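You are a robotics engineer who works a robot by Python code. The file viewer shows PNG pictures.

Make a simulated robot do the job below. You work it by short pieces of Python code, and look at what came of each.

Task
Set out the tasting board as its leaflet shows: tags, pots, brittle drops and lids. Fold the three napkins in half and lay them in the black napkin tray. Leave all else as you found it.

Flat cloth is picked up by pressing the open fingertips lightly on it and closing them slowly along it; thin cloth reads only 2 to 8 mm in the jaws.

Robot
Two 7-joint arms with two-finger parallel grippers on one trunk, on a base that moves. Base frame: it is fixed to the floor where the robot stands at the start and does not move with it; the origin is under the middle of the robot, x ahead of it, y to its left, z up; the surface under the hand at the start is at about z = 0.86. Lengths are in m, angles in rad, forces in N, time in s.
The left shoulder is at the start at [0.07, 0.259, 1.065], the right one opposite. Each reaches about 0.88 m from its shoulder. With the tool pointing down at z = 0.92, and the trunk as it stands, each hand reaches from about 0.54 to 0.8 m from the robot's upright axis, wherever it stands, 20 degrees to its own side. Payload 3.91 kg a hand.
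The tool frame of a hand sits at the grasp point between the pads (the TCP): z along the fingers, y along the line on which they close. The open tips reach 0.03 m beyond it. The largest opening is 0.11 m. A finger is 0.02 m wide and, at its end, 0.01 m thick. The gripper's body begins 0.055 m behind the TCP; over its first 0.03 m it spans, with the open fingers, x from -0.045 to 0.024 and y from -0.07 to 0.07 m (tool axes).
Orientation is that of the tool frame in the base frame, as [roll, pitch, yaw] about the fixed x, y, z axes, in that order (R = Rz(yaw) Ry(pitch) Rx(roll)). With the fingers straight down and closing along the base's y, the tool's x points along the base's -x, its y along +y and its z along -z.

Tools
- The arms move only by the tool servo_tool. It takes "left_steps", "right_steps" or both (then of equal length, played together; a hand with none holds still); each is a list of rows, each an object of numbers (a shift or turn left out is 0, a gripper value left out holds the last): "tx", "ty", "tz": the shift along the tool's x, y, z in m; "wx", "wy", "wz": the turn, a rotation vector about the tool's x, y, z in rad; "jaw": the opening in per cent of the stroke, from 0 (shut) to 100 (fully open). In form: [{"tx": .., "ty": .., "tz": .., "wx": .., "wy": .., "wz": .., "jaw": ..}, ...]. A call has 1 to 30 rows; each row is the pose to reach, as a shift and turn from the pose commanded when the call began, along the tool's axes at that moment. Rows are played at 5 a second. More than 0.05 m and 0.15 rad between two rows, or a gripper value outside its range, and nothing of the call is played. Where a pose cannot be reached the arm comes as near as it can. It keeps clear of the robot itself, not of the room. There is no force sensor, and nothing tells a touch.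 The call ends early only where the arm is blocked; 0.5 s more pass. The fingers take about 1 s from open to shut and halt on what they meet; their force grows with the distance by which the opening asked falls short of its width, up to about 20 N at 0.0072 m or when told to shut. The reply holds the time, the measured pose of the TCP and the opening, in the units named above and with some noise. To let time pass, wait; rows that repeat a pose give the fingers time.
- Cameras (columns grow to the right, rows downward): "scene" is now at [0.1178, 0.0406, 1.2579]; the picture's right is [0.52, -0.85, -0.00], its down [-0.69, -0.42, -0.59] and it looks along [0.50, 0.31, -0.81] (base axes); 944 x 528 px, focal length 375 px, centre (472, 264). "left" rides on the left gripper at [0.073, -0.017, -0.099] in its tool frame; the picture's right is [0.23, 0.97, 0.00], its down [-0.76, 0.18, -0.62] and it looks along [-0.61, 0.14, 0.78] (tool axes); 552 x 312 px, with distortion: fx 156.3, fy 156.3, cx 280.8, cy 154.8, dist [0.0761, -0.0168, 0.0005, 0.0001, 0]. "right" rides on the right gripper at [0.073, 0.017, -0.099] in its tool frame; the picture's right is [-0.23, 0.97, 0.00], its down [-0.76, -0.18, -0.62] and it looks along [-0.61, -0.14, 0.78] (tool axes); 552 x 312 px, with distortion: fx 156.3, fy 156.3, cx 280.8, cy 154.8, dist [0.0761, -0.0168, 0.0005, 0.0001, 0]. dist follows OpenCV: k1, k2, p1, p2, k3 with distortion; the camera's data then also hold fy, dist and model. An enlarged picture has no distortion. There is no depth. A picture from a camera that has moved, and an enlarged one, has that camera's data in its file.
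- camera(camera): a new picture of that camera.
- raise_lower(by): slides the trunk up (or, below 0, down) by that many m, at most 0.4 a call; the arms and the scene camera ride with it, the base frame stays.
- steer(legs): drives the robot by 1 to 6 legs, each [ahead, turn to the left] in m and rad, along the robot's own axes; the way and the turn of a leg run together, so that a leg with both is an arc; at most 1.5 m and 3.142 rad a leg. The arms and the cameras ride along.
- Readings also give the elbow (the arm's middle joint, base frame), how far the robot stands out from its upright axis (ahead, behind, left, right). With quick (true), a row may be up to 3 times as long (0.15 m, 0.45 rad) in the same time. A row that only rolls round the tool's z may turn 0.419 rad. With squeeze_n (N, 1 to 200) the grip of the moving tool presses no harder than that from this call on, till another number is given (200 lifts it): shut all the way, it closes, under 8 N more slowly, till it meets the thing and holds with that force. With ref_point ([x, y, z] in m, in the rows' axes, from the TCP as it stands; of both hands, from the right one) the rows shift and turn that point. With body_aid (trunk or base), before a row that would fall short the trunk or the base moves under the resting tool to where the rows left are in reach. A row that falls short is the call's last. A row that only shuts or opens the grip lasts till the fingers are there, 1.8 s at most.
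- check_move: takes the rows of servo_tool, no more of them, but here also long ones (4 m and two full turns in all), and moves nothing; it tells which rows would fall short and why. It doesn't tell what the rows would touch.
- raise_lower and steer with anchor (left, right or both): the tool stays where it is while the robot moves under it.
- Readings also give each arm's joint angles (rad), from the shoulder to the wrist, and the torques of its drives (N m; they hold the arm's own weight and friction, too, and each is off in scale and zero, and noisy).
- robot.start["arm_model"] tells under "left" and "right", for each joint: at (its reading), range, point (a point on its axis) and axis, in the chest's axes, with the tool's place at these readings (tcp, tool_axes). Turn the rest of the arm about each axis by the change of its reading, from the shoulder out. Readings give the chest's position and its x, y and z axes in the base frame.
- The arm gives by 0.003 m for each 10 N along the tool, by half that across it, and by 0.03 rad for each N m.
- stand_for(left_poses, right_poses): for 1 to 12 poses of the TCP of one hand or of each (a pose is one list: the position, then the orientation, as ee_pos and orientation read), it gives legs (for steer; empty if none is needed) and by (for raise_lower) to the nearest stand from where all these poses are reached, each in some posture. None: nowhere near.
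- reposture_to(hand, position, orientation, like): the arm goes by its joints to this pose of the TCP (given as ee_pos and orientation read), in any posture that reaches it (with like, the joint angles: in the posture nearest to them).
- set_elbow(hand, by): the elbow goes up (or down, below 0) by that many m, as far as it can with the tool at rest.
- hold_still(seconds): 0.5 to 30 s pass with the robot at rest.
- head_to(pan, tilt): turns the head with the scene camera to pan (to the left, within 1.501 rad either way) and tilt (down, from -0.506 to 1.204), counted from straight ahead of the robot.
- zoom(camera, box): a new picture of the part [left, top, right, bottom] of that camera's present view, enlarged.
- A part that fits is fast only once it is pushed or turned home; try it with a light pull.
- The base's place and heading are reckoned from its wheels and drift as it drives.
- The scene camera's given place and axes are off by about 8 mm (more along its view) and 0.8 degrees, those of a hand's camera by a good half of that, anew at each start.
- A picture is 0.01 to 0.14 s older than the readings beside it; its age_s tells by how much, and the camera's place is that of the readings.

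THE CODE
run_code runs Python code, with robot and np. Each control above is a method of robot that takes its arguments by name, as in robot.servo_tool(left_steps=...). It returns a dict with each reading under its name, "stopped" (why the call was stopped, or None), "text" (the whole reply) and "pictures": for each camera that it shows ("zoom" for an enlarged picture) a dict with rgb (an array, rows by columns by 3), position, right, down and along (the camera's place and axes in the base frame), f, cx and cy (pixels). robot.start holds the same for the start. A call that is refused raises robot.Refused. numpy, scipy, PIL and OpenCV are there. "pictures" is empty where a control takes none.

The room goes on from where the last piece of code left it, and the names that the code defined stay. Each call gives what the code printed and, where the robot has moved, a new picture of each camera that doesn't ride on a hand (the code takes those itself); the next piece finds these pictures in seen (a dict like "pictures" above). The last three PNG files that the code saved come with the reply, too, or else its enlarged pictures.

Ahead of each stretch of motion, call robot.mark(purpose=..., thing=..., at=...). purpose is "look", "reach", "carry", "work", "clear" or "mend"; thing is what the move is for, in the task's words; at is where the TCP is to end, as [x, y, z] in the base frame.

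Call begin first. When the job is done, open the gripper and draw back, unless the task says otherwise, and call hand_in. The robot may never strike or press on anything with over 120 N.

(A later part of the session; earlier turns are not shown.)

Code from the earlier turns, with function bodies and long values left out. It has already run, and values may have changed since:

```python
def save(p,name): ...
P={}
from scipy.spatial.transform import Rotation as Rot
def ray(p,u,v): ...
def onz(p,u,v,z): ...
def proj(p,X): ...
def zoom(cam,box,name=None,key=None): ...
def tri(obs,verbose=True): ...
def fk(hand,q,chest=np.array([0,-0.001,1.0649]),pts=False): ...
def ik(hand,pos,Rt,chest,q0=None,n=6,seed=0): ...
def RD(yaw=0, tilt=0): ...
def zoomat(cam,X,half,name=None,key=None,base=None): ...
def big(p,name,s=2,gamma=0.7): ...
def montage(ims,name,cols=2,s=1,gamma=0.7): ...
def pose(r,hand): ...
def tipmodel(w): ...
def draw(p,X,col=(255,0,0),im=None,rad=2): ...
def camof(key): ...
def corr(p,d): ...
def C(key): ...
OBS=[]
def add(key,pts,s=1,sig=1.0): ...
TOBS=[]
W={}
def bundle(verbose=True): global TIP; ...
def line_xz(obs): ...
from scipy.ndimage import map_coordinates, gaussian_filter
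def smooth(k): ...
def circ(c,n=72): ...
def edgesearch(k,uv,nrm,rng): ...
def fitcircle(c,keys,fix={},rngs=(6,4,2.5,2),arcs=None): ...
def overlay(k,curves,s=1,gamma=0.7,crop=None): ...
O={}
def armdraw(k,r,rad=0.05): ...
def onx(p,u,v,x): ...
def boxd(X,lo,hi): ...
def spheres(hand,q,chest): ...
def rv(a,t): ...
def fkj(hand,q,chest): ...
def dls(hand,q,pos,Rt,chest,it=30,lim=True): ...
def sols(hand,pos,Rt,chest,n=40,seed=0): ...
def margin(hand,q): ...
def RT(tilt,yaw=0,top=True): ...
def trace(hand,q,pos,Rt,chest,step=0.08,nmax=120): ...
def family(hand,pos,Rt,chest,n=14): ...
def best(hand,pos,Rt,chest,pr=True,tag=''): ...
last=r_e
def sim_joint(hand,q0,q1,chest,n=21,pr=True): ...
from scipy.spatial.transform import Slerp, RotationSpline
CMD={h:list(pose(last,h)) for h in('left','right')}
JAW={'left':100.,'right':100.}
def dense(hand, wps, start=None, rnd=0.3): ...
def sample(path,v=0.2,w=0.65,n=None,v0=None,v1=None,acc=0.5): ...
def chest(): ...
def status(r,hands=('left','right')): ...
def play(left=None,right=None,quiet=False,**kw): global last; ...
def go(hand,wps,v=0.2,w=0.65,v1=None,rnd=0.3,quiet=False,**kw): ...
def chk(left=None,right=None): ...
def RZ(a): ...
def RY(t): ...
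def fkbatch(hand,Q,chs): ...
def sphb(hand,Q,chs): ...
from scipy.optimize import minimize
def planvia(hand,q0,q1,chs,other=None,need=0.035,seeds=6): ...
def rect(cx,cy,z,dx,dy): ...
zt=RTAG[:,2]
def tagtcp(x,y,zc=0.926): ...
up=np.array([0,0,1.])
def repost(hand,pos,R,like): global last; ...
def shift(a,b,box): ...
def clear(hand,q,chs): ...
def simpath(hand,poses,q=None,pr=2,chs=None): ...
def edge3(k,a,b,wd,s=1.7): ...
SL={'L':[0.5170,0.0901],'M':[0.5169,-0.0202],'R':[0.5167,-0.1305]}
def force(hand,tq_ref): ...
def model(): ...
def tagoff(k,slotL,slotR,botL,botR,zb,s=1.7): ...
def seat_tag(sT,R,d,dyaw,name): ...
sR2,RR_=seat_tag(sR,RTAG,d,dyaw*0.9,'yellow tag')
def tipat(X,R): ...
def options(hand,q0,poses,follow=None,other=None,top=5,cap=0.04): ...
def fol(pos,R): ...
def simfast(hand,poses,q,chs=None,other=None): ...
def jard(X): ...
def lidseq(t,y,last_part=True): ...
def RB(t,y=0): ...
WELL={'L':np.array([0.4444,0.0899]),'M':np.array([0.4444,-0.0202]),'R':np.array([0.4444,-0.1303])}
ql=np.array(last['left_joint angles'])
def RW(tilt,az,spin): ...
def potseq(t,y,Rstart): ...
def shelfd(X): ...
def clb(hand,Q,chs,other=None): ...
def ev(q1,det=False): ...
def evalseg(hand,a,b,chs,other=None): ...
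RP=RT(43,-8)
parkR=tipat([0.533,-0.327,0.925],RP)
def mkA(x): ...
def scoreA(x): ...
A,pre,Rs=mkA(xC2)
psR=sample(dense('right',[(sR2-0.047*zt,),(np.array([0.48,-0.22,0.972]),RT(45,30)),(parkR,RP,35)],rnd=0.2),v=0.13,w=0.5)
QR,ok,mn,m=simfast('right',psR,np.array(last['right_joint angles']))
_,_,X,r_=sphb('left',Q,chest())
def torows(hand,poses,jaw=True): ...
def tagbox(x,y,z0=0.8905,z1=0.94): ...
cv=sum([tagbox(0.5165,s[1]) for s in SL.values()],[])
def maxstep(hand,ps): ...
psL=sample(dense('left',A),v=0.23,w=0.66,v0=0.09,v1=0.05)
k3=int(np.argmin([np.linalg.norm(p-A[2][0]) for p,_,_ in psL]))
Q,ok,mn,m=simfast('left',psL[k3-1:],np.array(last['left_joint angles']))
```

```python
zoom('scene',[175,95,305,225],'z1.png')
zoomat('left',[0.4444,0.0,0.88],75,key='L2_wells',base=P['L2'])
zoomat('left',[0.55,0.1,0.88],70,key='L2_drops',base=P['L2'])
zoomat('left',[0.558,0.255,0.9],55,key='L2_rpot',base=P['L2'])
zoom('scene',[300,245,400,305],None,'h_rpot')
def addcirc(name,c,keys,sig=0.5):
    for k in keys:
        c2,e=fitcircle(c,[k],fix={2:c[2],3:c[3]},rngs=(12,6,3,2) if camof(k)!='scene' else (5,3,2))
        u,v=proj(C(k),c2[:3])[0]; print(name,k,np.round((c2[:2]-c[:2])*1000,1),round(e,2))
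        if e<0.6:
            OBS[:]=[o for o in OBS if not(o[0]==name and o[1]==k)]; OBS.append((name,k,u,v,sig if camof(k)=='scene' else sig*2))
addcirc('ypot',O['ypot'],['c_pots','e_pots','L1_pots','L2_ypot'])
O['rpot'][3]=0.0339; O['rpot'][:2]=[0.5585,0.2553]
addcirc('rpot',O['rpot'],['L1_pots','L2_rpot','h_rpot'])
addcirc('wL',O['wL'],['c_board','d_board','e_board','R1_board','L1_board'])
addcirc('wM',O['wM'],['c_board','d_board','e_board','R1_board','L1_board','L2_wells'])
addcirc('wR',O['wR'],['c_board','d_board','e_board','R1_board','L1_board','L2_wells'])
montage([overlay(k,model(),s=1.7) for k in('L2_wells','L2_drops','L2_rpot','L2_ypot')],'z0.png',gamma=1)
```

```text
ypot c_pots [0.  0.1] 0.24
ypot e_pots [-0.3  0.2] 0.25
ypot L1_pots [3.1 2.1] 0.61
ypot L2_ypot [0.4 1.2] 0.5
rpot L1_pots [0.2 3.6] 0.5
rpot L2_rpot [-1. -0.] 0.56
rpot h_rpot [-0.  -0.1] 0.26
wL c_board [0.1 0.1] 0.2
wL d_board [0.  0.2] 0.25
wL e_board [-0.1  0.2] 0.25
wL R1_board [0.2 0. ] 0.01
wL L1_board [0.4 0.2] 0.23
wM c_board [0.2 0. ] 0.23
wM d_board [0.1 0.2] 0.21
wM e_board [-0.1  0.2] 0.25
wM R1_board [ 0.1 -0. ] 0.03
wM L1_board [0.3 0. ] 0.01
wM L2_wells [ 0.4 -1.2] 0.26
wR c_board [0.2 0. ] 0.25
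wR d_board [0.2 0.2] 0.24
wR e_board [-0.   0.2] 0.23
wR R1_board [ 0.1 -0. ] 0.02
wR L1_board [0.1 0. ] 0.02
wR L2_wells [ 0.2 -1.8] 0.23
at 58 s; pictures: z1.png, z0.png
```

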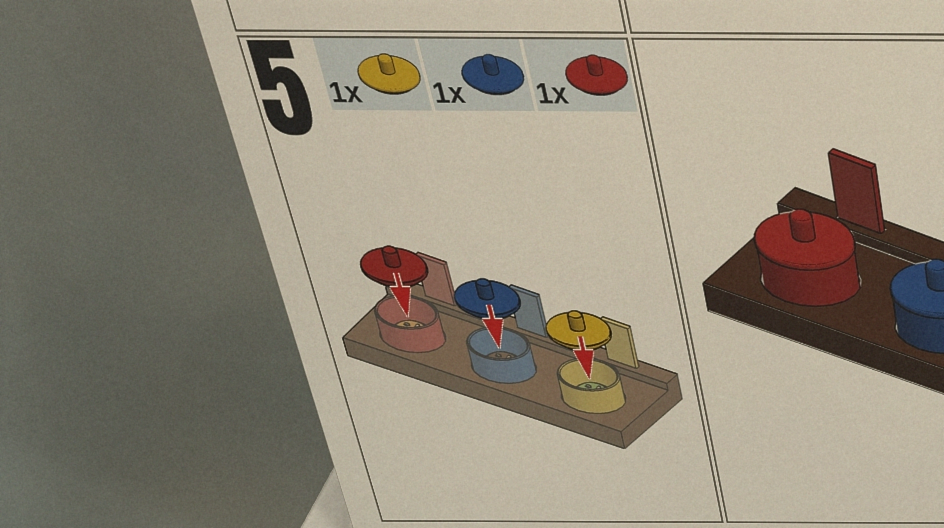

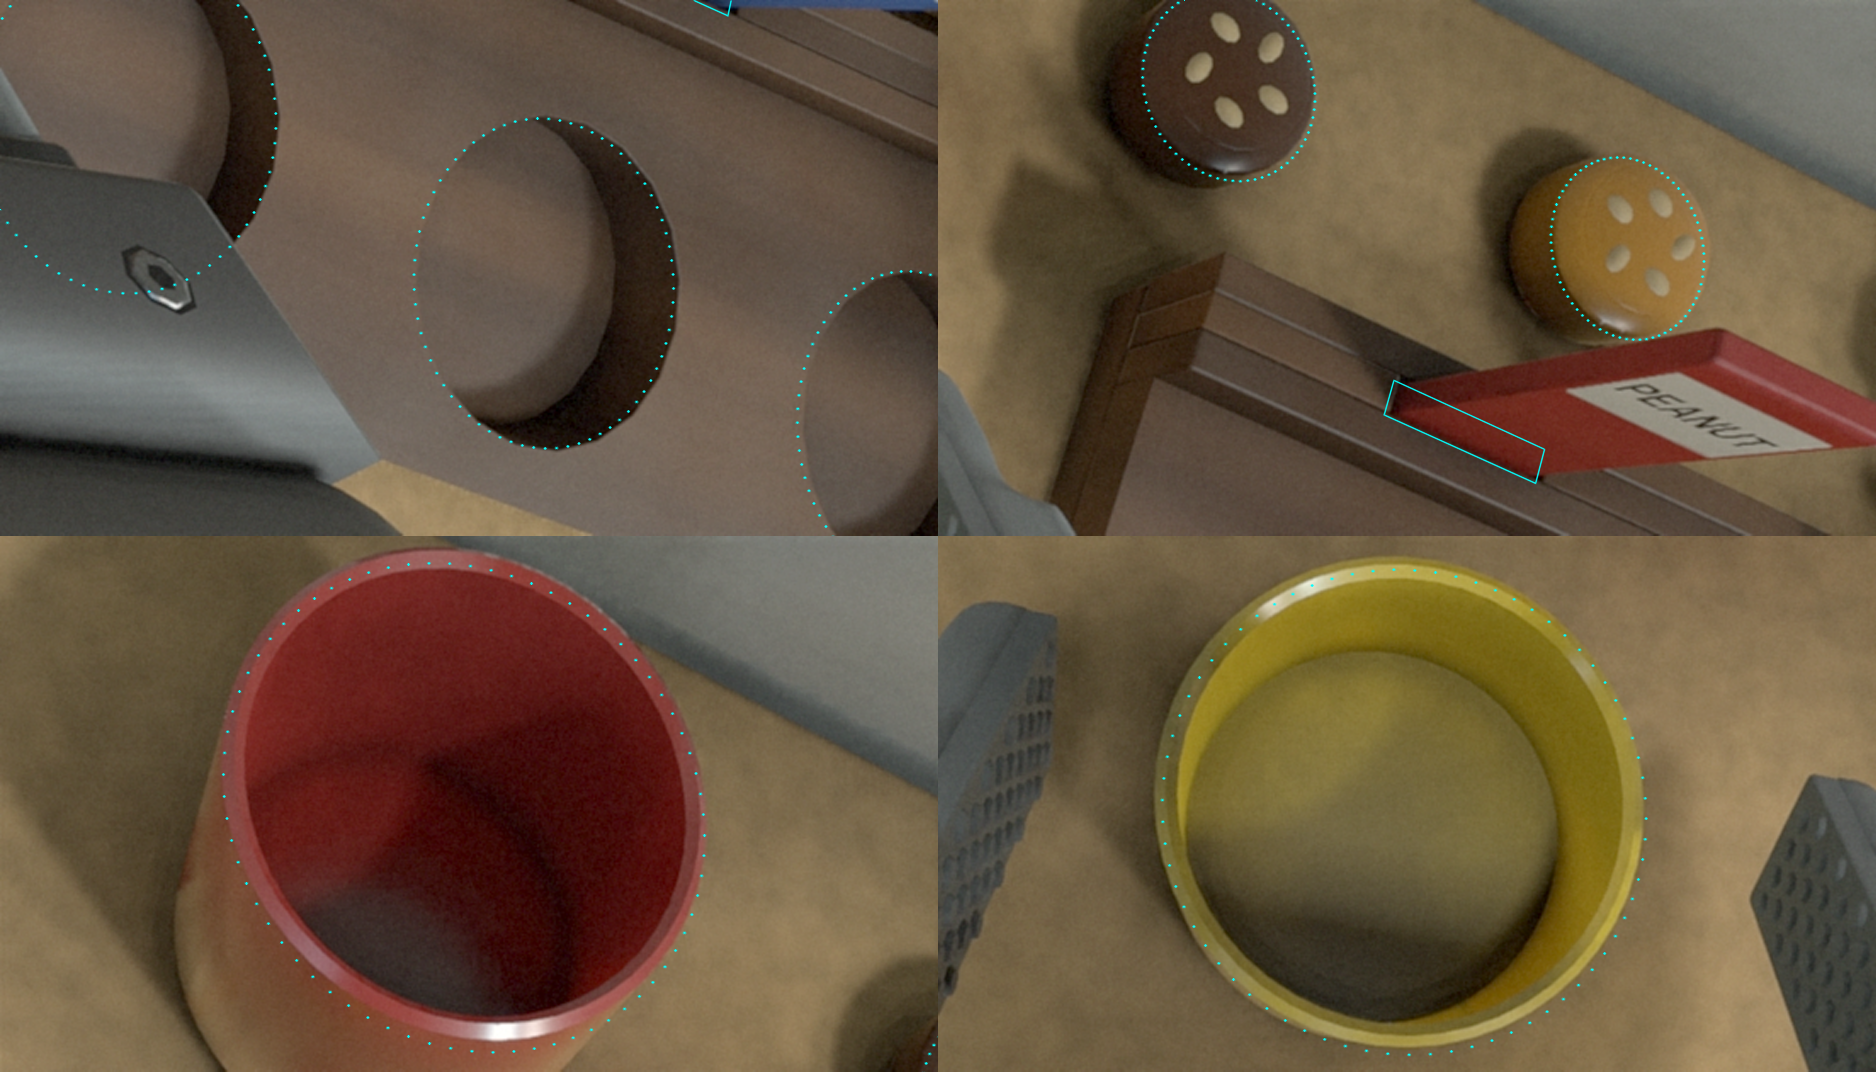

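```python
_g={}
def grads(k):
    if k not in _g or _g[k][0] is not P[k]:
        im=gaussian_filter((np.asarray(P[k]['rgb'])/255.)**0.6,(1.0,1.0,0)); gy,gx=np.gradient(im,axis=(0,1)); _g[k]=(P[k],gx,gy)
    return _g[k][1:]
def ringscore(k,p,c,rings,n=120):
    gx,gy=grads(k); s=0
    for dz,R in rings:
        uv=proj(p,circ([c[0],c[1],c[2]+dz,R],n)); tg=np.roll(uv,-1,0)-np.roll(uv,1,0); nr=np.stack([tg[:,1],-tg[:,0]],1); nr/=np.linalg.norm(nr,axis=1)[:,None]
        co=[uv[:,1]-0.5,uv[:,0]-0.5]
        g=np.stack([map_coordinates(gx[...,ch_],co,order=1,cval=0)*nr[:,0]+map_coordinates(gy[...,ch_],co,order=1,cval=0)*nr[:,1] for ch_ in range(3)],1)
        s+=np.sqrt(np.minimum(np.linalg.norm(g,axis=1),0.05)).mean()
    return s
def ringfit(k,c,rings,span=0.004,freez=False):
    p=C(k); c=np.array(c[:3],float); st=0.0004
    g=np.arange(-span,span+1e-9,st); S=[(ringscore(k,p,c+[a,b,0],rings,48),a,b) for a in g for b in g]; S.sort(reverse=True); c0=c+[S[0][1],S[0][2],0]
    d=(c0-p['position']); d/=-d[2]
    f=lambda x:-ringscore(k,p,c0+np.array([x[0],x[1],0])*1e-3-(d*x[2]*1e-3 if freez else 0),rings)
    s=minimize(f,np.zeros(3),method='Nelder-Mead',options=dict(initial_simplex=np.vstack([np.zeros(3),np.diag([0.3,0.3,1])]),xatol=0.02,fatol=1e-5))
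    return c0+np.array([s.x[0],s.x[1],0])*1e-3-(d*s.x[2]*1e-3 if freez else 0),-s.fun
POT=[(0,0.034),(0,0.031)]; WR=[(0,0.0352)]
for k in('L2_ypot',): print(ringfit(k,O['ypot'],POT,freez=True))
def addring(name,c,rings,keys):
    for k in keys:
        c2,e=ringfit(k,c,rings); u,v=proj(C(k),c2)[0]; print(name,k,np.round((c2[:2]-c[:2])*1000,1),round(e,3))
        dist=np.linalg.norm(c2-C(k)['position']); sg=max(0.5,0.0004*P[k]['f']/dist)
        OBS[:]=[o for o in OBS if not(o[0]==name and o[1]==k)]; OBS.append((name,k,u,v,sg))
addring('ypot',O['ypot'],POT,['c_pots','e_pots','L1_pots','L2_ypot'])
addring('rpot',O['rpot'],POT,['L1_pots','L2_rpot','h_rpot','c_pots'])
addring('bpot',O['bpot'],POT,['c_pots','e_pots','left_tip1','e_left_tip1'])
add('L2_drops',dict(dark=((1239-938),70),orange=((1648-938),240)),s=1.7,sig=1.2)
pl2=pose(last,'left')
TOBS.append(('L2_ypot',pl2,0.0881,1,-1,(1058-938)/1.7,(617-536)/1.7,3.0))
TOBS.append(('L2_ypot',pl2,0.0881,1,1,(1811-938)/1.7,(774-536)/1.7,3.0))
TOBS.append(('L2_ypot',pl2,0.0881,-1,1,(1750-938)/1.7,(900-536)/1.7,3.0))
import io,contextlib
buf=io.StringIO()
with contextlib.redirect_stdout(buf): bundle()
print('\n'.join(l for l in buf.getvalue().split('\n') if l.startswith(('cost','scene','left','right','L0','w','ypot','rpot','bpot','dark','orange','green','Mnl','Mfl'))))
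```

```text
(array([0.4552, 0.2635, 0.9002]), np.float64(0.4301842391172295))
ypot c_pots [ 0.3 -0. ] 0.447
ypot e_pots [0.1 0.1] 0.441
ypot L1_pots [0.2 0.3] 0.444
ypot L2_ypot [1.1 1.2] 0.414
rpot L1_pots [-0.4  0.4] 0.415
rpot L2_rpot [1.8 0.8] 0.411
rpot h_rpot [-0.1 -0.1] 0.401
rpot c_pots [ 0. -0.] 0.317
bpot c_pots [-0.1  0.4] 0.414
bpot e_pots [-0.3  0.5] 0.437
bpot left_tip1 [1.4 0.3] 0.371
bpot e_left_tip1 [-0.2  0.4] 0.435
cost 111.10782728622527 431 tip [-0.0003  0.0008 -0.0002]
scene [ 0.0046 -0.0034 -0.0087 -0.0161  0.0047 -0.0047] [0.0003 0.0004 0.0006 0.0005 0.0005 0.0005]
left [-0.0017 -0.0016 -0.0012 -0.0065  0.0062  0.0053] [0.0003 0.0004 0.0007 0.0008 0.0006 0.0007]
right [-0.0015 -0.0012 -0.0007  0.0015  0.0051  0.0067] [0.0003 0.0005 0.0007 0.0009 0.0006 0.0007]
L0_board 1.97; L0_pots 0.32; L1_board 0.62; L1_pots 0.74; L2_drops 0.4; L2_rpot 1.16; L2_wells 0.22; L2_ypot 0.93; R0_board 1.21; R1_board 0.33; R2_slotLM 0.35; R2_slotR 0.24; R2_tags 0.28; c 0.61; c_board 0.62; c_pots 0.28; d 0.52; d_board 0.53; e 0.92; e_board 0.8; e_left_tip1 0.27; e_pots 0.22; h_rpot 0.87; left_tip1 0.82; s 1.23; ('left_tip-1', 1, -1) 3.05; ('left_tip-1', -1, -1) 0.64; ('left_tip1', 1, 1) 3.57; ('left_tip1', -1, 1) 4.14; ('right_tip-1', 1, -1) 2.83; ('right_tip-1', -1, -1) 1.54; ('right_tip1', 1, 1) 3.48; ('right_tip1', -1, 1) 3.17; ('e_left_tip-1', 1, -1) 1.35; ('e_left_tip1', 1, 1) 0.31; ('e_left_tip1', -1, 1) 2.04; ('e_right_tip-1', 1, -1) 1.0; ('e_right_tip-1', -1, -1) 1.76; ('e_right_tip1', 1, 1) 1.36; ('R2_tips', 1, -1) 2.63; ('R2_tips', -1, -1) 3.69; ('R2_tips', 1, 1) 3.93; ('L2_ypot', 1, -1) 3.42; ('L2_ypot', 1, 1) 2.38; ('L2_ypot', -1, 1) 1.66; 
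Mfl [ 0.5212 -0.0022  0.8903] [0.0005 0.0003 0.0008]
Mnl [ 0.5137 -0.0022  0.8903] [0.0005 0.0003 0.0008]
bpot [0.5738 0.4055 0.8994] [0.0008 0.0007 0.001 ]
dark [0.578  0.1461 0.8734] [0.0005 0.0003 0.0008]
green [0.3762 0.269  0.8723] [0.0008 0.0008 0.0017]
orange [0.5845 0.041  0.8739] [0.0006 0.0003 0.0008]
rpot [0.5596 0.2556 0.899 ] [0.0007 0.0003 0.0009]
wL [0.4451 0.0901 0.8818] [0.0007 0.0003 0.0011]
wM [ 0.4445 -0.02    0.8826] [0.0004 0.0002 0.0007]
wR [ 0.4445 -0.1299  0.8826] [0.0004 0.0002 0.0007]
ypot [0.4554 0.2627 0.8985] [0.0005 0.0003 0.0009]
at 58 s; pictures: none, as the robot has not moved
```

```python
for n in('ypot','rpot','bpot'): O[n][:3]=[W[n][0],W[n][1],0.8995]; O[n][3]=0.034
for n,w in(('wL','L'),('wM','M'),('wR','R')): O[n][:2]=W[n][:2]; WELL[w]=W[n][:2].copy()
def at_axis(c,zc,R,dz=0.018): return np.array([c[0],c[1],zc])-dz*R[:,2]
ZC=0.8916
gp=at_axis(O['ypot'],ZC,Rs); Rb=RT(43,-8); tp=at_axis(WELL['R'],ZC+0.0115,Rb)
ps1=sample(dense('left',[(gp,Rs)]),v=0.08)+[(gp,Rs,52)]
wps=[(gp+0.034*up,),(tp+0.023*up+[0,0.04,0],Rb),(tp+0.016*up,)]
ps2=sample(dense('left',wps,start=(gp,Rs,52),rnd=0.3),v=0.2)
o=sphb('right',np.array(last['right_joint angles'])[None],chest()); oR=(o[2][0],o[3])
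Q,ok,mn,m=simfast('left',ps1+ps2,np.array(last['left_joint angles']),other=oR); print(ok,mn,m,np.round(Q[-1],2))
assert ok and min(mn.values())>0.02
robot.mark(purpose="reach", thing="yellow pot", at=list(map(float,gp)))
play(left=ps1)
robot.mark(purpose="carry", thing="yellow pot", at=list(map(float,tp)))
play(left=ps2)
def potview(key,w):
    zoomat('left',[*WELL[w],0.905],62,key='L'+key); zoomat('right',[*WELL[w],0.895],46,key='R'+key)
potview('3_pot','R')
montage([overlay(k,[circ(O['wR'])],s=1.7) for k in('L3_pot','R3_pot')],'z0.png',gamma=1)
```

```text
True {'shelf': 0.031, 'wall': 0.153, 'jars': 0.228, 'table': 0.087, 'body': 0.165, 'other': 0.048} 0.2526649211120484 [ 0.69 -0.14 -1.34  1.58 -0.96 -1.65 -0.95]
t 59.4 stopped None ["left joints allow a turn about the tool's z of: [2.618, -5.236]"] chest [0.0002, -0.0011, 1.3391]
left [0.4427 0.2607 0.9054] err [-0.6  0.4  0.6] [ 0.     0.002 -0.001] w 0.0673 q [ 0.73  0.77 -1.38  2.14 -1.05 -1.45 -0.53] elb [0.27, 0.5, 1.125] shelf 0.035
t 62.5 stopped None ["left joints allow a turn about the tool's z of: [2.443, -5.585]"] chest [0.0001, -0.0015, 1.3396]
left [ 0.4321 -0.1281  0.9329] err [-0.3  0.1  0.6] [-0.005 -0.003 -0.002] w 0.0673 q [ 0.7  -0.13 -1.37  1.61 -0.84 -1.65 -1.04] elb [0.313, 0.182, 1.058] shelf 0.040
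at 63 s; pictures: scene, z0.png
```

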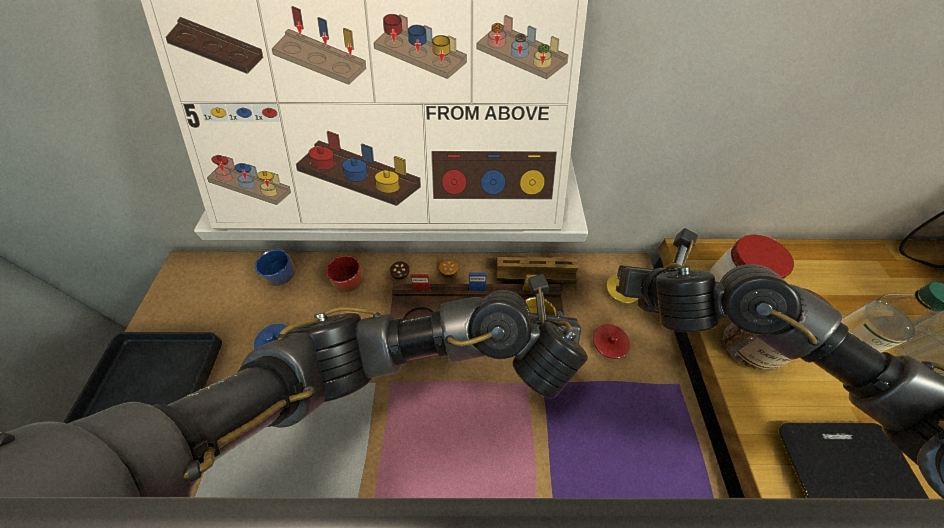

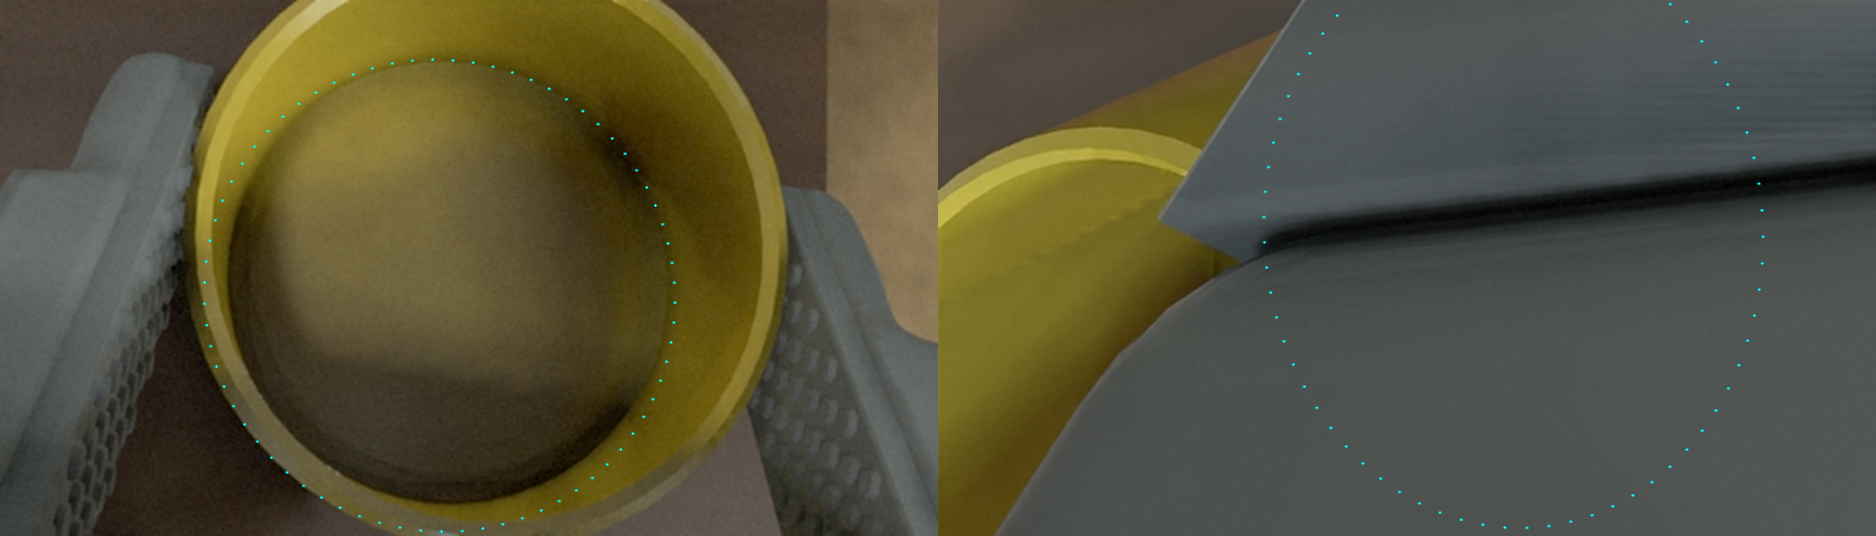

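```python
print('floor depth in L2',ringfit('L2_ypot',[0.4553,0.2633,0.864],[(0,0.031)],span=0.002,freez=True), ringfit('L2_ypot',O['ypot'],POT,freez=True))
def potcheck(key,w,ref):
    zr=CMD['left'][0][2]-gp[2]+0.900
    zoomat('left',[*WELL[w],zr-0.005],80,key='L'+key); zoomat('left',[*WELL[ref],0.882],70,key='L'+key+'ref')
    rim,e1=ringfit('L'+key,[*WELL[w],zr],POT); fl,e2=ringfit('L'+key,[*WELL[w],zr-0.036],[(0,0.031)]); wr,e3=ringfit('L'+key+'ref',[*WELL[ref],0.882],WR,span=0.003)
    dref=wr[:2]-WELL[ref]
    print('rim',np.round((rim[:2]-WELL[w])*1000,1),round(e1,2),'floor',np.round((fl[:2]-WELL[w])*1000,1),round(e2,2),'ref well',np.round(dref*1000,1),round(e3,2))
    cv=[circ([*rim,0.034]),circ([*rim,0.031]),circ([*fl,0.031]),circ([*wr,0.0352])]
    montage([overlay(k,cv+model()[-6:-3],s=1.7) for k in('L'+key,'L'+key+'ref')],'z0.png',gamma=1)
    return WELL[w]+dref-fl[:2]
d=potcheck('3_pot','R','M'); print(d)
```

```text
floor depth in L2 (array([0.4546, 0.2631, 0.8657]), np.float64(0.20387695661127161)) (array([0.4549, 0.2631, 0.9   ]), np.float64(0.43021329654302054))
rim [0.3 0.7] 0.43 floor [0.7 0.3] 0.19 ref well [1.6 0.6] 0.18
[0.0009 0.0003]
at 63 s; pictures: z0.png
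```

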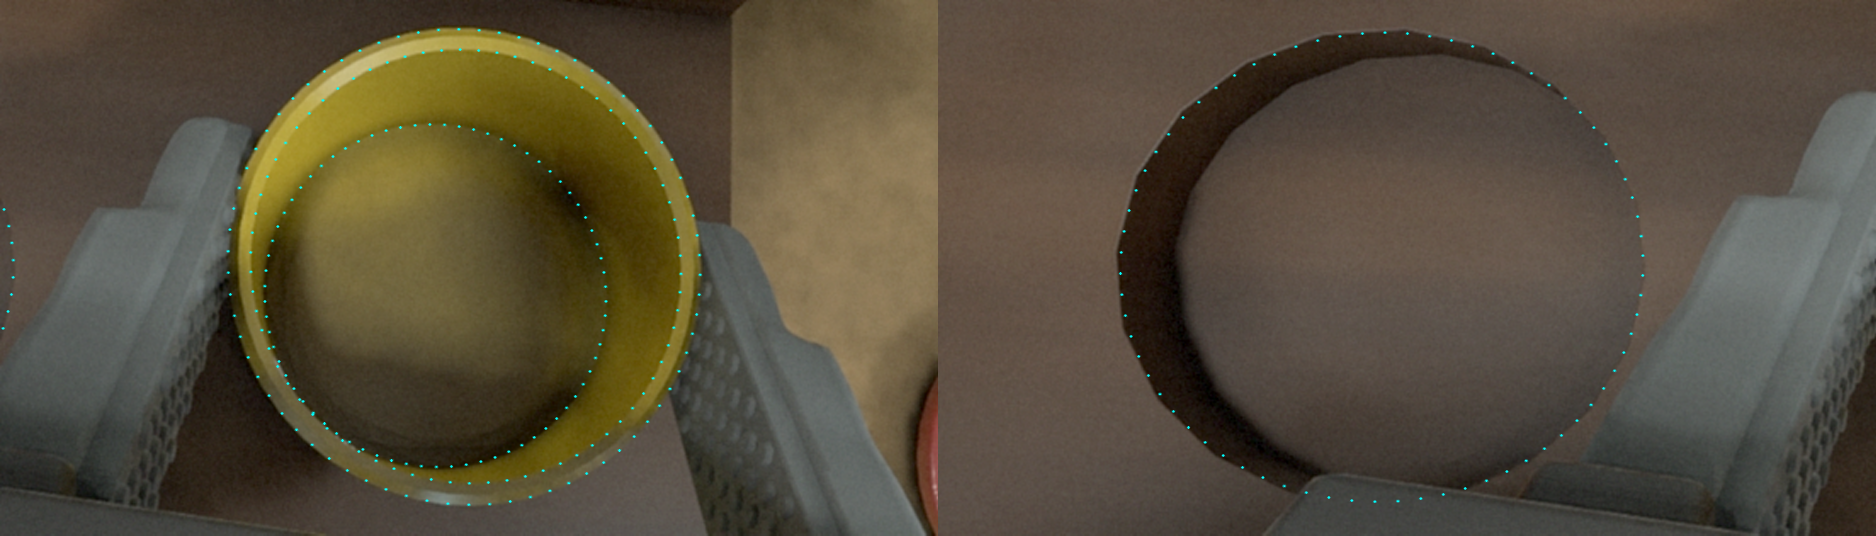

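```python
tp2=tp+[0.0008,0.0001,0]
tq0=np.array(last['left_joint torques'])
go('left',[(tp2+0.013*up,),(tp2-0.002*up,)],v=0.03,v1=0.015,rnd=0)
print('F',force('left',tq0),'z',last['left_ee_pos'][2]-gp[2])
```

```text
t 63.7 stopped None ["left joints allow a turn about the tool's z of: [2.618, -5.76]"] chest [-0.0004, -0.0007, 1.3397]
left [ 0.4335 -0.1276  0.9172] err [0.3 0.5 2.9] [-0.002 -0.005  0.001] w 0.0673 q [ 0.74 -0.12 -1.45  1.57 -0.81 -1.6  -0.99] elb [0.322, 0.182, 1.066] shelf 0.050
F [1.8954 0.1703 3.4501] z 0.01243563337085496
at 64 s; pictures: scene
```

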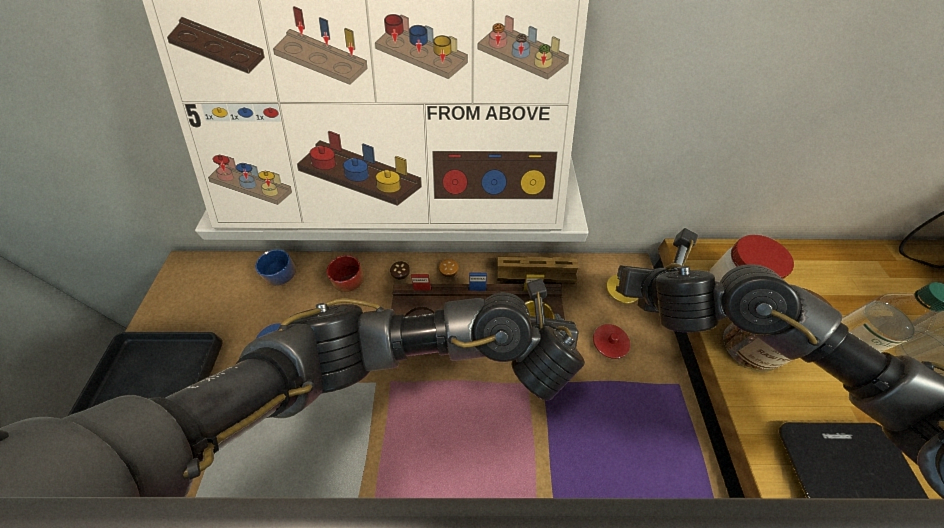

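```python
def lsim(ps,hand='left',other='auto',pr=True):
    oh='right' if hand=='left' else 'left'
    o=sphb(oh,np.array(last[oh+'_joint angles'])[None],chest())
    Q,ok,mn,m=simfast(hand,ps,np.array(last[hand+'_joint angles']),other=(o[2][0],o[3]))
    if pr: print('sim',len(ps),ok,mn,'m %.2f'%m,np.round(Q[-1],2),'jump %.2f'%(np.abs(np.diff(Q,axis=0)).max() if len(Q)>1 else 0))
    return ok and min(mn.values())>0.015
Ra=RT(43,15); gp=at_axis(O['bpot'],ZC,Ra)
t0_=tp2+0.001*up
ps0=[(t0_,Rb,JAW['left']),(t0_,Rb,78)]
wps=[(t0_+0.036*up,),(np.array([0.44,0.15,0.953]),RT(43,6),80),(gp+0.04*up+[-0.01,-0.01,0],Ra),(gp+0.026*up,)]
ps=sample(dense('left',wps,start=(t0_,Rb,78),rnd=0.25),v=0.22)
nxt=sample(dense('left',[(gp,),(gp+0.034*up,),(at_axis([0.45,0.22],ZC+0.036,RT(43,8)),RT(43,8)),(at_axis(WELL['M'],ZC+0.03,RT(43,-4)),RT(43,-4))],start=(gp+0.026*up,Ra,80)))
assert lsim(ps0+ps+nxt)
robot.mark(purpose="clear", thing="yellow pot", at=list(map(float,t0_+0.036*up)))
play(left=ps0,quiet=True)
robot.mark(purpose="reach", thing="blue pot", at=list(map(float,gp)))
play(left=ps)
zoomat('left',[*O['bpot'][:2],0.90],70,key='L4_pot'); c,e=ringfit('L4_pot',O['bpot'],POT); print(c,np.round((c-O['bpot'][:3])*1000,1),e)
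zoom('scene',[375,240,585,357],None,'i_board')
montage([overlay('L4_pot',[circ([*c,0.034])],s=1.7),overlay('i_board',[circ([*WELL['R'],0.912,0.034])])],'z0.png',gamma=1)
```

```text
sim 33 True {'shelf': 0.03, 'wall': 0.031, 'jars': 0.228, 'table': 0.081, 'body': 0.157, 'other': 0.046} m 0.21 [ 0.64  0.17 -1.37  1.92 -0.5  -1.71 -1.33] jump 0.29
t 68.2 stopped None ["left joints allow a turn about the tool's z of: [1.92, -3.142]"] chest [0.0002, -0.0009, 1.3396]
left [0.5614 0.4027 0.931 ] err [-0.6  0.3  0.2] [0.004 0.002 0.   ] w 0.0881 q [ 0.23  0.7  -0.3   1.83 -0.62 -1.11 -1.76] elb [0.165, 0.497, 1.059] shelf 0.055
[0.5739 0.4061 0.8995] [0.1 0.6 0. ] 0.4298558452721144
at 68 s; pictures: scene, z0.png
```

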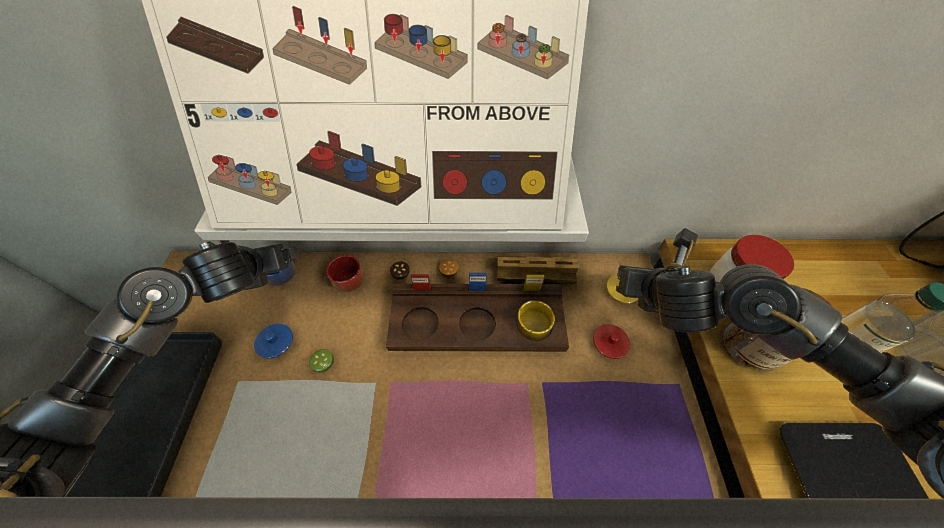

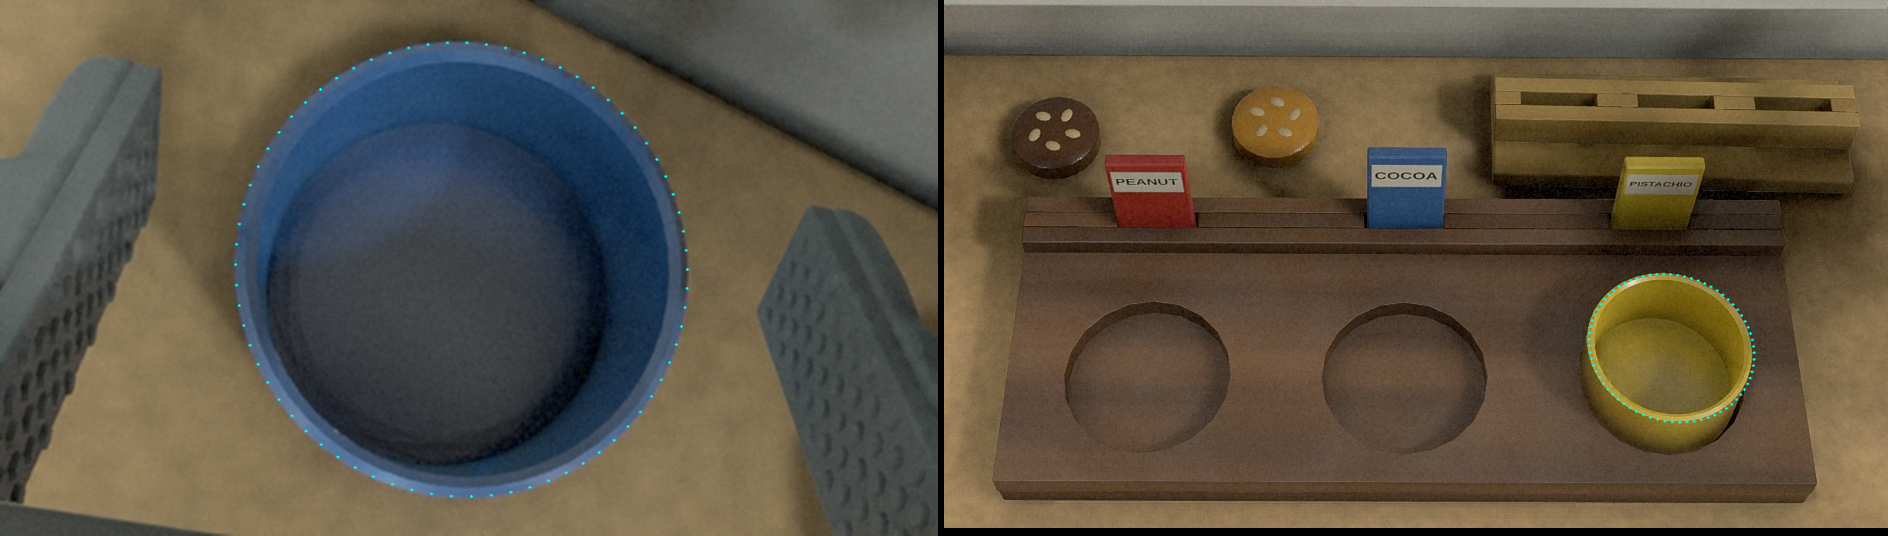

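```python
gp=at_axis([0.5739,0.4060],ZC,Ra); Rb=RT(43,-4); tp=at_axis(WELL['M']+[0.0006,0],ZC+0.012,Rb)
ps1=sample(dense('left',[(gp,Ra)]),v=0.08)+[(gp,Ra,52)]
Rv=RT(43,12)
wps=[(gp+0.034*up+[-0.005,0,0],),(at_axis([0.455,0.27],ZC+0.035,Rv),Rv),(tp+0.022*up+[0,0.04,0],Rb),(tp+0.015*up,)]
ps2=sample(dense('left',wps,start=(gp,Ra,52),rnd=0.3),v=0.2)
assert lsim(ps1+ps2)
play(left=ps1)
robot.mark(purpose="carry", thing="blue pot", at=list(map(float,tp)))
play(left=ps2)
d=potcheck('5_pot','M','L'); print(d)
```

```text
sim 18 True {'shelf': 0.043, 'wall': 0.031, 'jars': 0.338, 'table': 0.1, 'body': 0.164, 'other': 0.149} m 0.27 [ 0.64  0.17 -1.37  1.92 -0.52 -1.7  -1.31] jump 0.34
t 69.7 stopped None ["left joints allow a turn about the tool's z of: [2.443, -2.967]"] chest [0.0002, -0.0011, 1.3396]
left [0.5615 0.4028 0.9053] err [-0.5 -0.   0.5] [0.003 0.004 0.   ] w 0.067 q [ 0.21  0.71 -0.38  1.77 -0.44 -1.06 -1.87] elb [0.16, 0.497, 1.058] shelf 0.080
t 73.1 stopped None ["left joints allow a turn about the tool's z of: [2.094, -5.236]"] chest [0.0004, -0.0015, 1.3393]
left [ 0.4331 -0.0196  0.9325] err [ 0.3 -0.5  0.7] [0.004 0.003 0.001] w 0.067 q [ 0.61  0.15 -1.31  1.92 -0.61 -1.71 -1.28] elb [0.293, 0.287, 1.034] shelf 0.055
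rim [1.4 0.2] 0.43 floor [1.5 0.1] 0.2 ref well [0.4 0.6] 0.19
[-0.001   0.0005]
at 73 s; pictures: scene, z0.png
```

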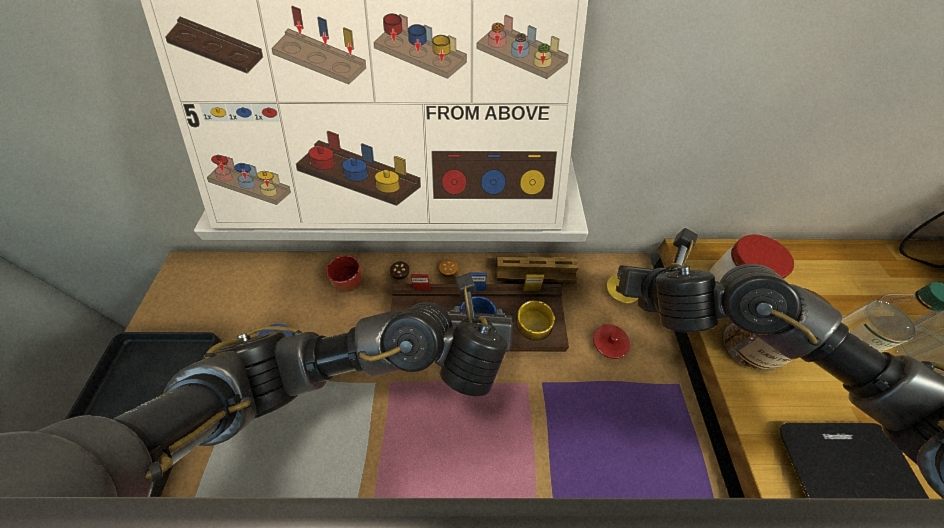

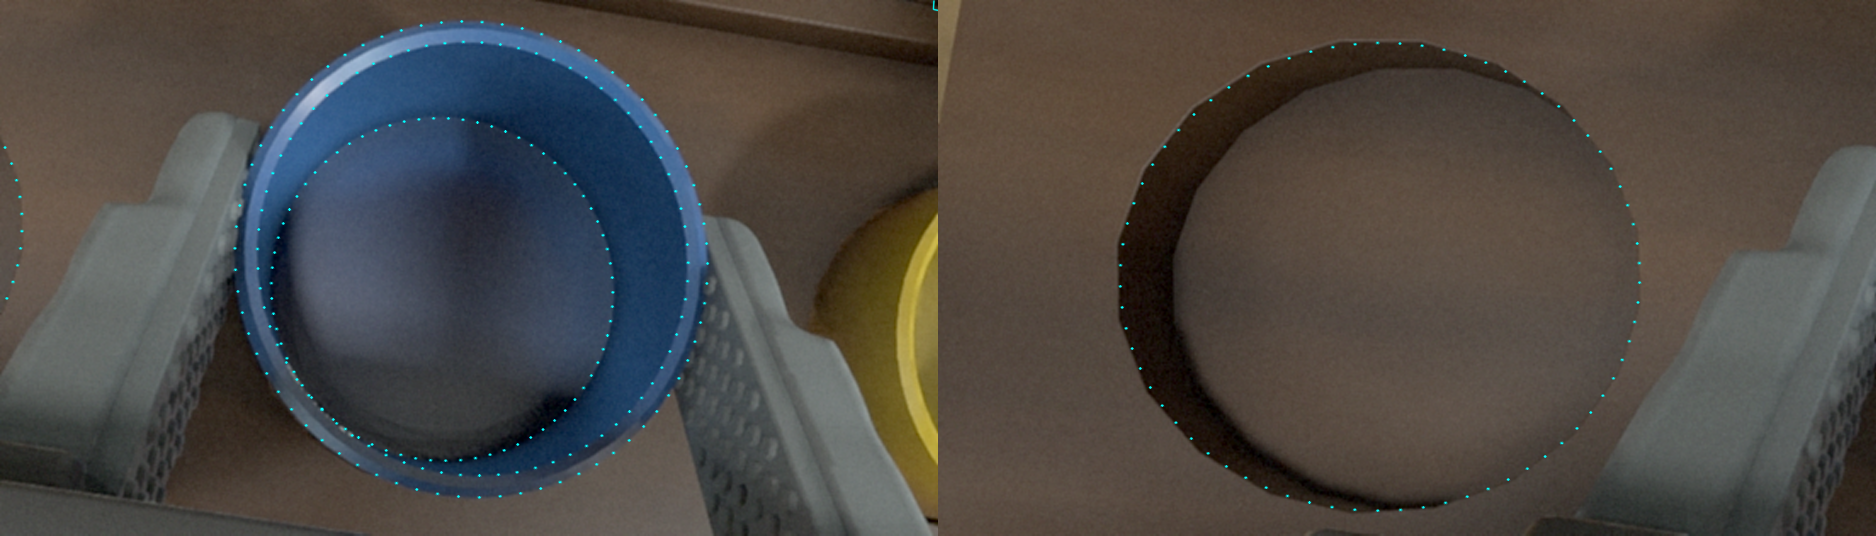

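```python
def boxpts(lo,hi,n=(3,3,3)):
    return np.array([[x,y,z] for x in np.linspace(lo[0],hi[0],n[0]) for y in np.linspace(lo[1],hi[1],n[1]) for z in np.linspace(lo[2],hi[2],n[2])])
def handcloud(hand,w):
    c=[boxpts([-0.045,-0.07,-0.085],[0.024,0.07,-0.055],(8,15,3)),boxpts([-0.05,-0.07,-0.13],[0.035,0.07,-0.085],(6,8,3))]
    cy=-0.017 if hand=='left' else 0.017
    c.append(boxpts([0.055,cy-0.02,-0.128],[0.10,cy+0.02,-0.085],(4,4,4)))
    for s in(-1,1):
        c.append(boxpts([-0.01,s*w/2,0.01],[0.01,s*(w/2+0.010),0.03],(3,2,4))); c.append(boxpts([-0.011,s*w/2,-0.055],[0.011,s*(w/2+0.017),0.01],(3,3,8)))
    return np.vstack(c)
def cyld(X,c,R,z0,z1):
    dr=np.hypot(X[...,0]-c[0],X[...,1]-c[1])-R; dz=np.maximum(X[...,2]-z1,z0-X[...,2])
    return np.hypot(np.maximum(dr,0),np.maximum(dz,0))+np.minimum(np.maximum(dr,dz),0)
OBJ={'board':('b',[0.395,-0.19,0.86],[0.528,0.15,0.882]),'rail':('b',[0.505,-0.19,0.86],[0.528,0.15,0.891]),'rack':('b',[0.552,-0.234,0.86],[0.60,-0.062,0.893]),'wall':('b',[0.635,-2,0],[0.8,2,2]),'table':('b',[0.06,-0.41,0.8],[0.63,0.665,0.86]),
     'tagL':('b',[0.5135,0.073,0.86],[0.5205,0.107,0.941]),'tagM':('b',[0.5135,-0.037,0.86],[0.524,-0.003,0.941]),'tagR':('b',[0.5135,-0.148,0.86],[0.5205,-0.113,0.941]),
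     'ypot':('c',WELL['R'],0.034,0.86,0.912),'bpot':('c',WELL['M'],0.034,0.86,0.912),'rpot':('c',O['rpot'][:2],0.034,0.86,0.90),
     'blid':('c',O['blid'][:2],0.035,0.86,0.87),'bknob':('c',O['blid'][:2],0.008,0.86,0.89),'ylid':('c',O['ylid'][:2],0.035,0.86,0.87),'yknob':('c',O['ylid'][:2],0.008,0.86,0.89),'rlid':('c',O['rlid'][:2],0.035,0.86,0.87),'rknob':('c',O['rlid'][:2],0.008,0.86,0.89),
     'green':('c',W['green'][:2],0.021,0.86,0.874),'dark':('c',W['dark'][:2],0.021,0.86,0.874),'orange':('c',W['orange'][:2],0.021,0.86,0.874),'tray':('b',[0.08,0.46,0.86],[0.42,0.655,0.885])}
def handclear(hand,ps,wfix=None,extra=None,show=0.02,start=None):
    p0,R0_=CMD[hand] if start is None else start; poses=[]; j0=JAW[hand] if start is None else ps[0][2]
    for p,R,j in ps:
        sl_=Slerp([0,1],Rot.from_matrix([R0_,R]))
        for t in(0.33,0.67,1): poses.append((p0+(p-p0)*t,sl_(t).as_matrix(),j0+(j-j0)*t))
        p0,R0_,j0=p,R,j
    X=np.array([(handcloud(hand,wfix or j*0.0011) if extra is None else np.vstack([handcloud(hand,wfix or j*0.0011),extra]))@R.T+p for p,R,j in poses]); out={}
    for n,o in OBJ.items():
        d=(boxd(X,np.array(o[1]),np.array(o[2])) if o[0]=='b' else cyld(X,*o[1:])).min()
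        if d<show: out[n]=round(float(d),4)
    d=shelfd(X).min()
    if d<show: out['shelf']=round(float(d),4)
    return out
tp2=tp+[-0.0009,0.0002,0]
tq0=np.array(last['left_joint torques'])
go('left',[(tp2+0.0125*up,),(tp2-0.002*up,)],v=0.03,v1=0.015,rnd=0)
print('F',force('left',tq0),'z',last['left_ee_pos'][2]-gp[2])
assert last['left_ee_pos'][2]-gp[2]<0.0135
Ra=RT(43,10); gp=at_axis(O['rpot'],ZC,Ra); t0_=tp2+0.0005*up
ps0=[(t0_,Rb,JAW['left']),(t0_,Rb,78)]
wps=[(t0_+0.036*up,),(np.array([0.44,0.19,0.95]),RT(43,8),80),(gp+0.036*up+[-0.012,-0.003,0],Ra),(gp+0.026*up,)]
ps=sample(dense('left',wps,start=(t0_,Rb,78),rnd=0.25),v=0.22)
hc=handclear('left',ps,start=(t0_,Rb)); print(hc)
assert lsim(ps0+ps) and min(hc.values())>0.003
robot.mark(purpose="clear", thing="blue pot", at=list(map(float,t0_+0.036*up)))
play(left=ps0,quiet=True)
robot.mark(purpose="reach", thing="red pot", at=list(map(float,gp)))
play(left=ps)
zoomat('left',[*O['rpot'][:2],0.90],70,key='L6_pot'); c,e=ringfit('L6_pot',O['rpot'],POT); print(c,np.round((c-O['rpot'][:3])*1000,1),e)
zoomat('left',[0.578,0.146,0.872],46,key='L6_dark'); zoomat('left',[0.5845,0.041,0.872],46,key='L6_orange')
zoom('scene',[375,240,585,357],None,'i_board')
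montage([overlay('L6_pot',[circ([*c,0.034])],s=1.7),overlay('i_board',[circ([*WELL[w],0.912,0.034]) for w in 'MR']),overlay('L6_dark',model(),s=1.7),overlay('L6_orange',model(),s=1.7)],'z0.png',gamma=1)
```

```text
t 74.1 stopped None ["left joints allow a turn about the tool's z of: [2.269, -5.236]"] chest [-0.0001, -0.0012, 1.3394]
left [ 0.4318 -0.0193  0.9172] err [-0.1 -0.4  2.4] [ 0.003 -0.001 -0.001] w 0.067 q [ 0.65  0.16 -1.39  1.88 -0.61 -1.68 -1.2 ] elb [0.303, 0.29, 1.041] shelf 0.063
F [-0.0313 -1.114   4.4338] z 0.01243563337085496
{'board': 0.0125, 'ypot': 0.0182, 'bpot': 0.0017, 'rpot': 0.0102}
sim 13 True {'shelf': 0.04, 'wall': 0.05, 'jars': 0.338, 'table': 0.102, 'body': 0.155, 'other': 0.149} m 0.24 [ 0.38  0.6  -0.73  1.94 -0.39 -1.34 -1.75] jump 0.13
Traceback (most recent call last):
  File "code74", line 42, in <module>
    assert lsim(ps0+ps) and min(hc.values())>0.003
           ^^^^^^^^^^^^^^^^^^^^^^^^^^^^^^^^^^^^^^^
AssertionError
at 74 s; pictures: scene
```

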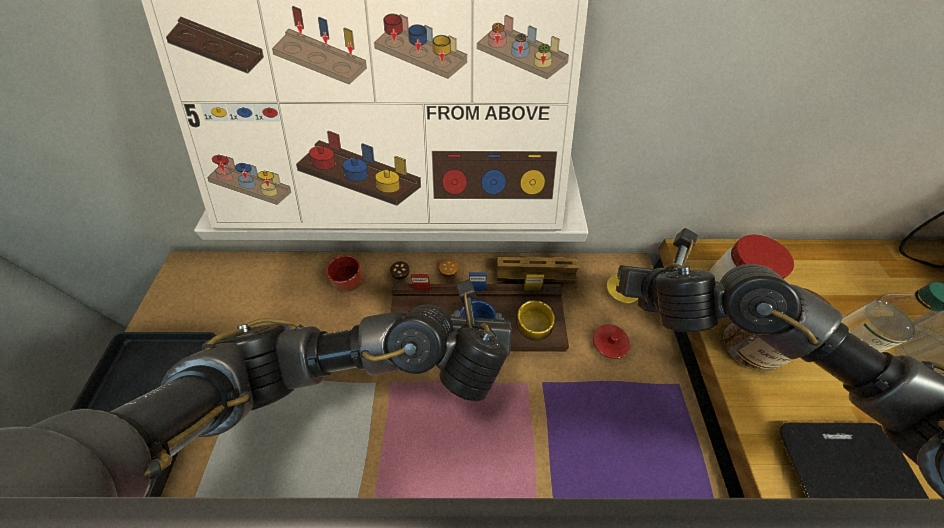

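```python
wps=[(t0_+0.046*up,),(np.array([0.44,0.19,0.95]),RT(43,8),80),(gp+0.036*up+[-0.012,-0.003,0],Ra),(gp+0.026*up,)]
ps=sample(dense('left',wps,start=(t0_,Rb,78),rnd=0.2),v=0.18)
hc=handclear('left',ps,start=(t0_,Rb)); print(hc)
assert lsim(ps0+ps) and min(hc.values())>0.004
robot.mark(purpose="clear", thing="blue pot", at=list(map(float,t0_+0.046*up)))
play(left=ps0,quiet=True)
robot.mark(purpose="reach", thing="red pot", at=list(map(float,gp)))
play(left=ps)
zoomat('left',[*O['rpot'][:2],0.90],70,key='L6_pot'); c,e=ringfit('L6_pot',O['rpot'],POT); print(c,np.round((c-O['rpot'][:3])*1000,1),e)
zoomat('left',[0.578,0.146,0.872],46,key='L6_dark'); zoomat('left',[0.5845,0.041,0.872],46,key='L6_orange')
zoom('scene',[375,240,585,357],None,'i_board')
montage([overlay('L6_pot',[circ([*c,0.034])],s=1.7),overlay('i_board',[circ([*WELL[w],0.912,0.034]) for w in 'MR']),overlay('L6_dark',model(),s=1.7),overlay('L6_orange',model(),s=1.7)],'z0.png',gamma=1)
```

```text
{'board': 0.0131, 'ypot': 0.0183, 'bpot': 0.0066, 'rpot': 0.0102}
sim 14 True {'shelf': 0.039, 'wall': 0.05, 'jars': 0.338, 'table': 0.099, 'body': 0.15, 'other': 0.149} m 0.22 [ 0.39  0.6  -0.73  1.94 -0.4  -1.34 -1.73] jump 0.13
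t 77.8 stopped None ["left joints allow a turn about the tool's z of: [3.142, -3.665]"] chest [0.0, -0.0011, 1.3399]
left [0.5472 0.2531 0.9312] err [-0.3 -0.4  0.4] [ 0.001 -0.001 -0.002] w 0.0877 q [ 0.4   0.61 -0.75  1.94 -0.4  -1.34 -1.72] elb [0.215, 0.459, 1.051] shelf 0.040
[0.5592 0.2558 0.8995] [-0.3  0.2  0. ] 0.4139870159280981
at 78 s; pictures: scene, z0.png
```

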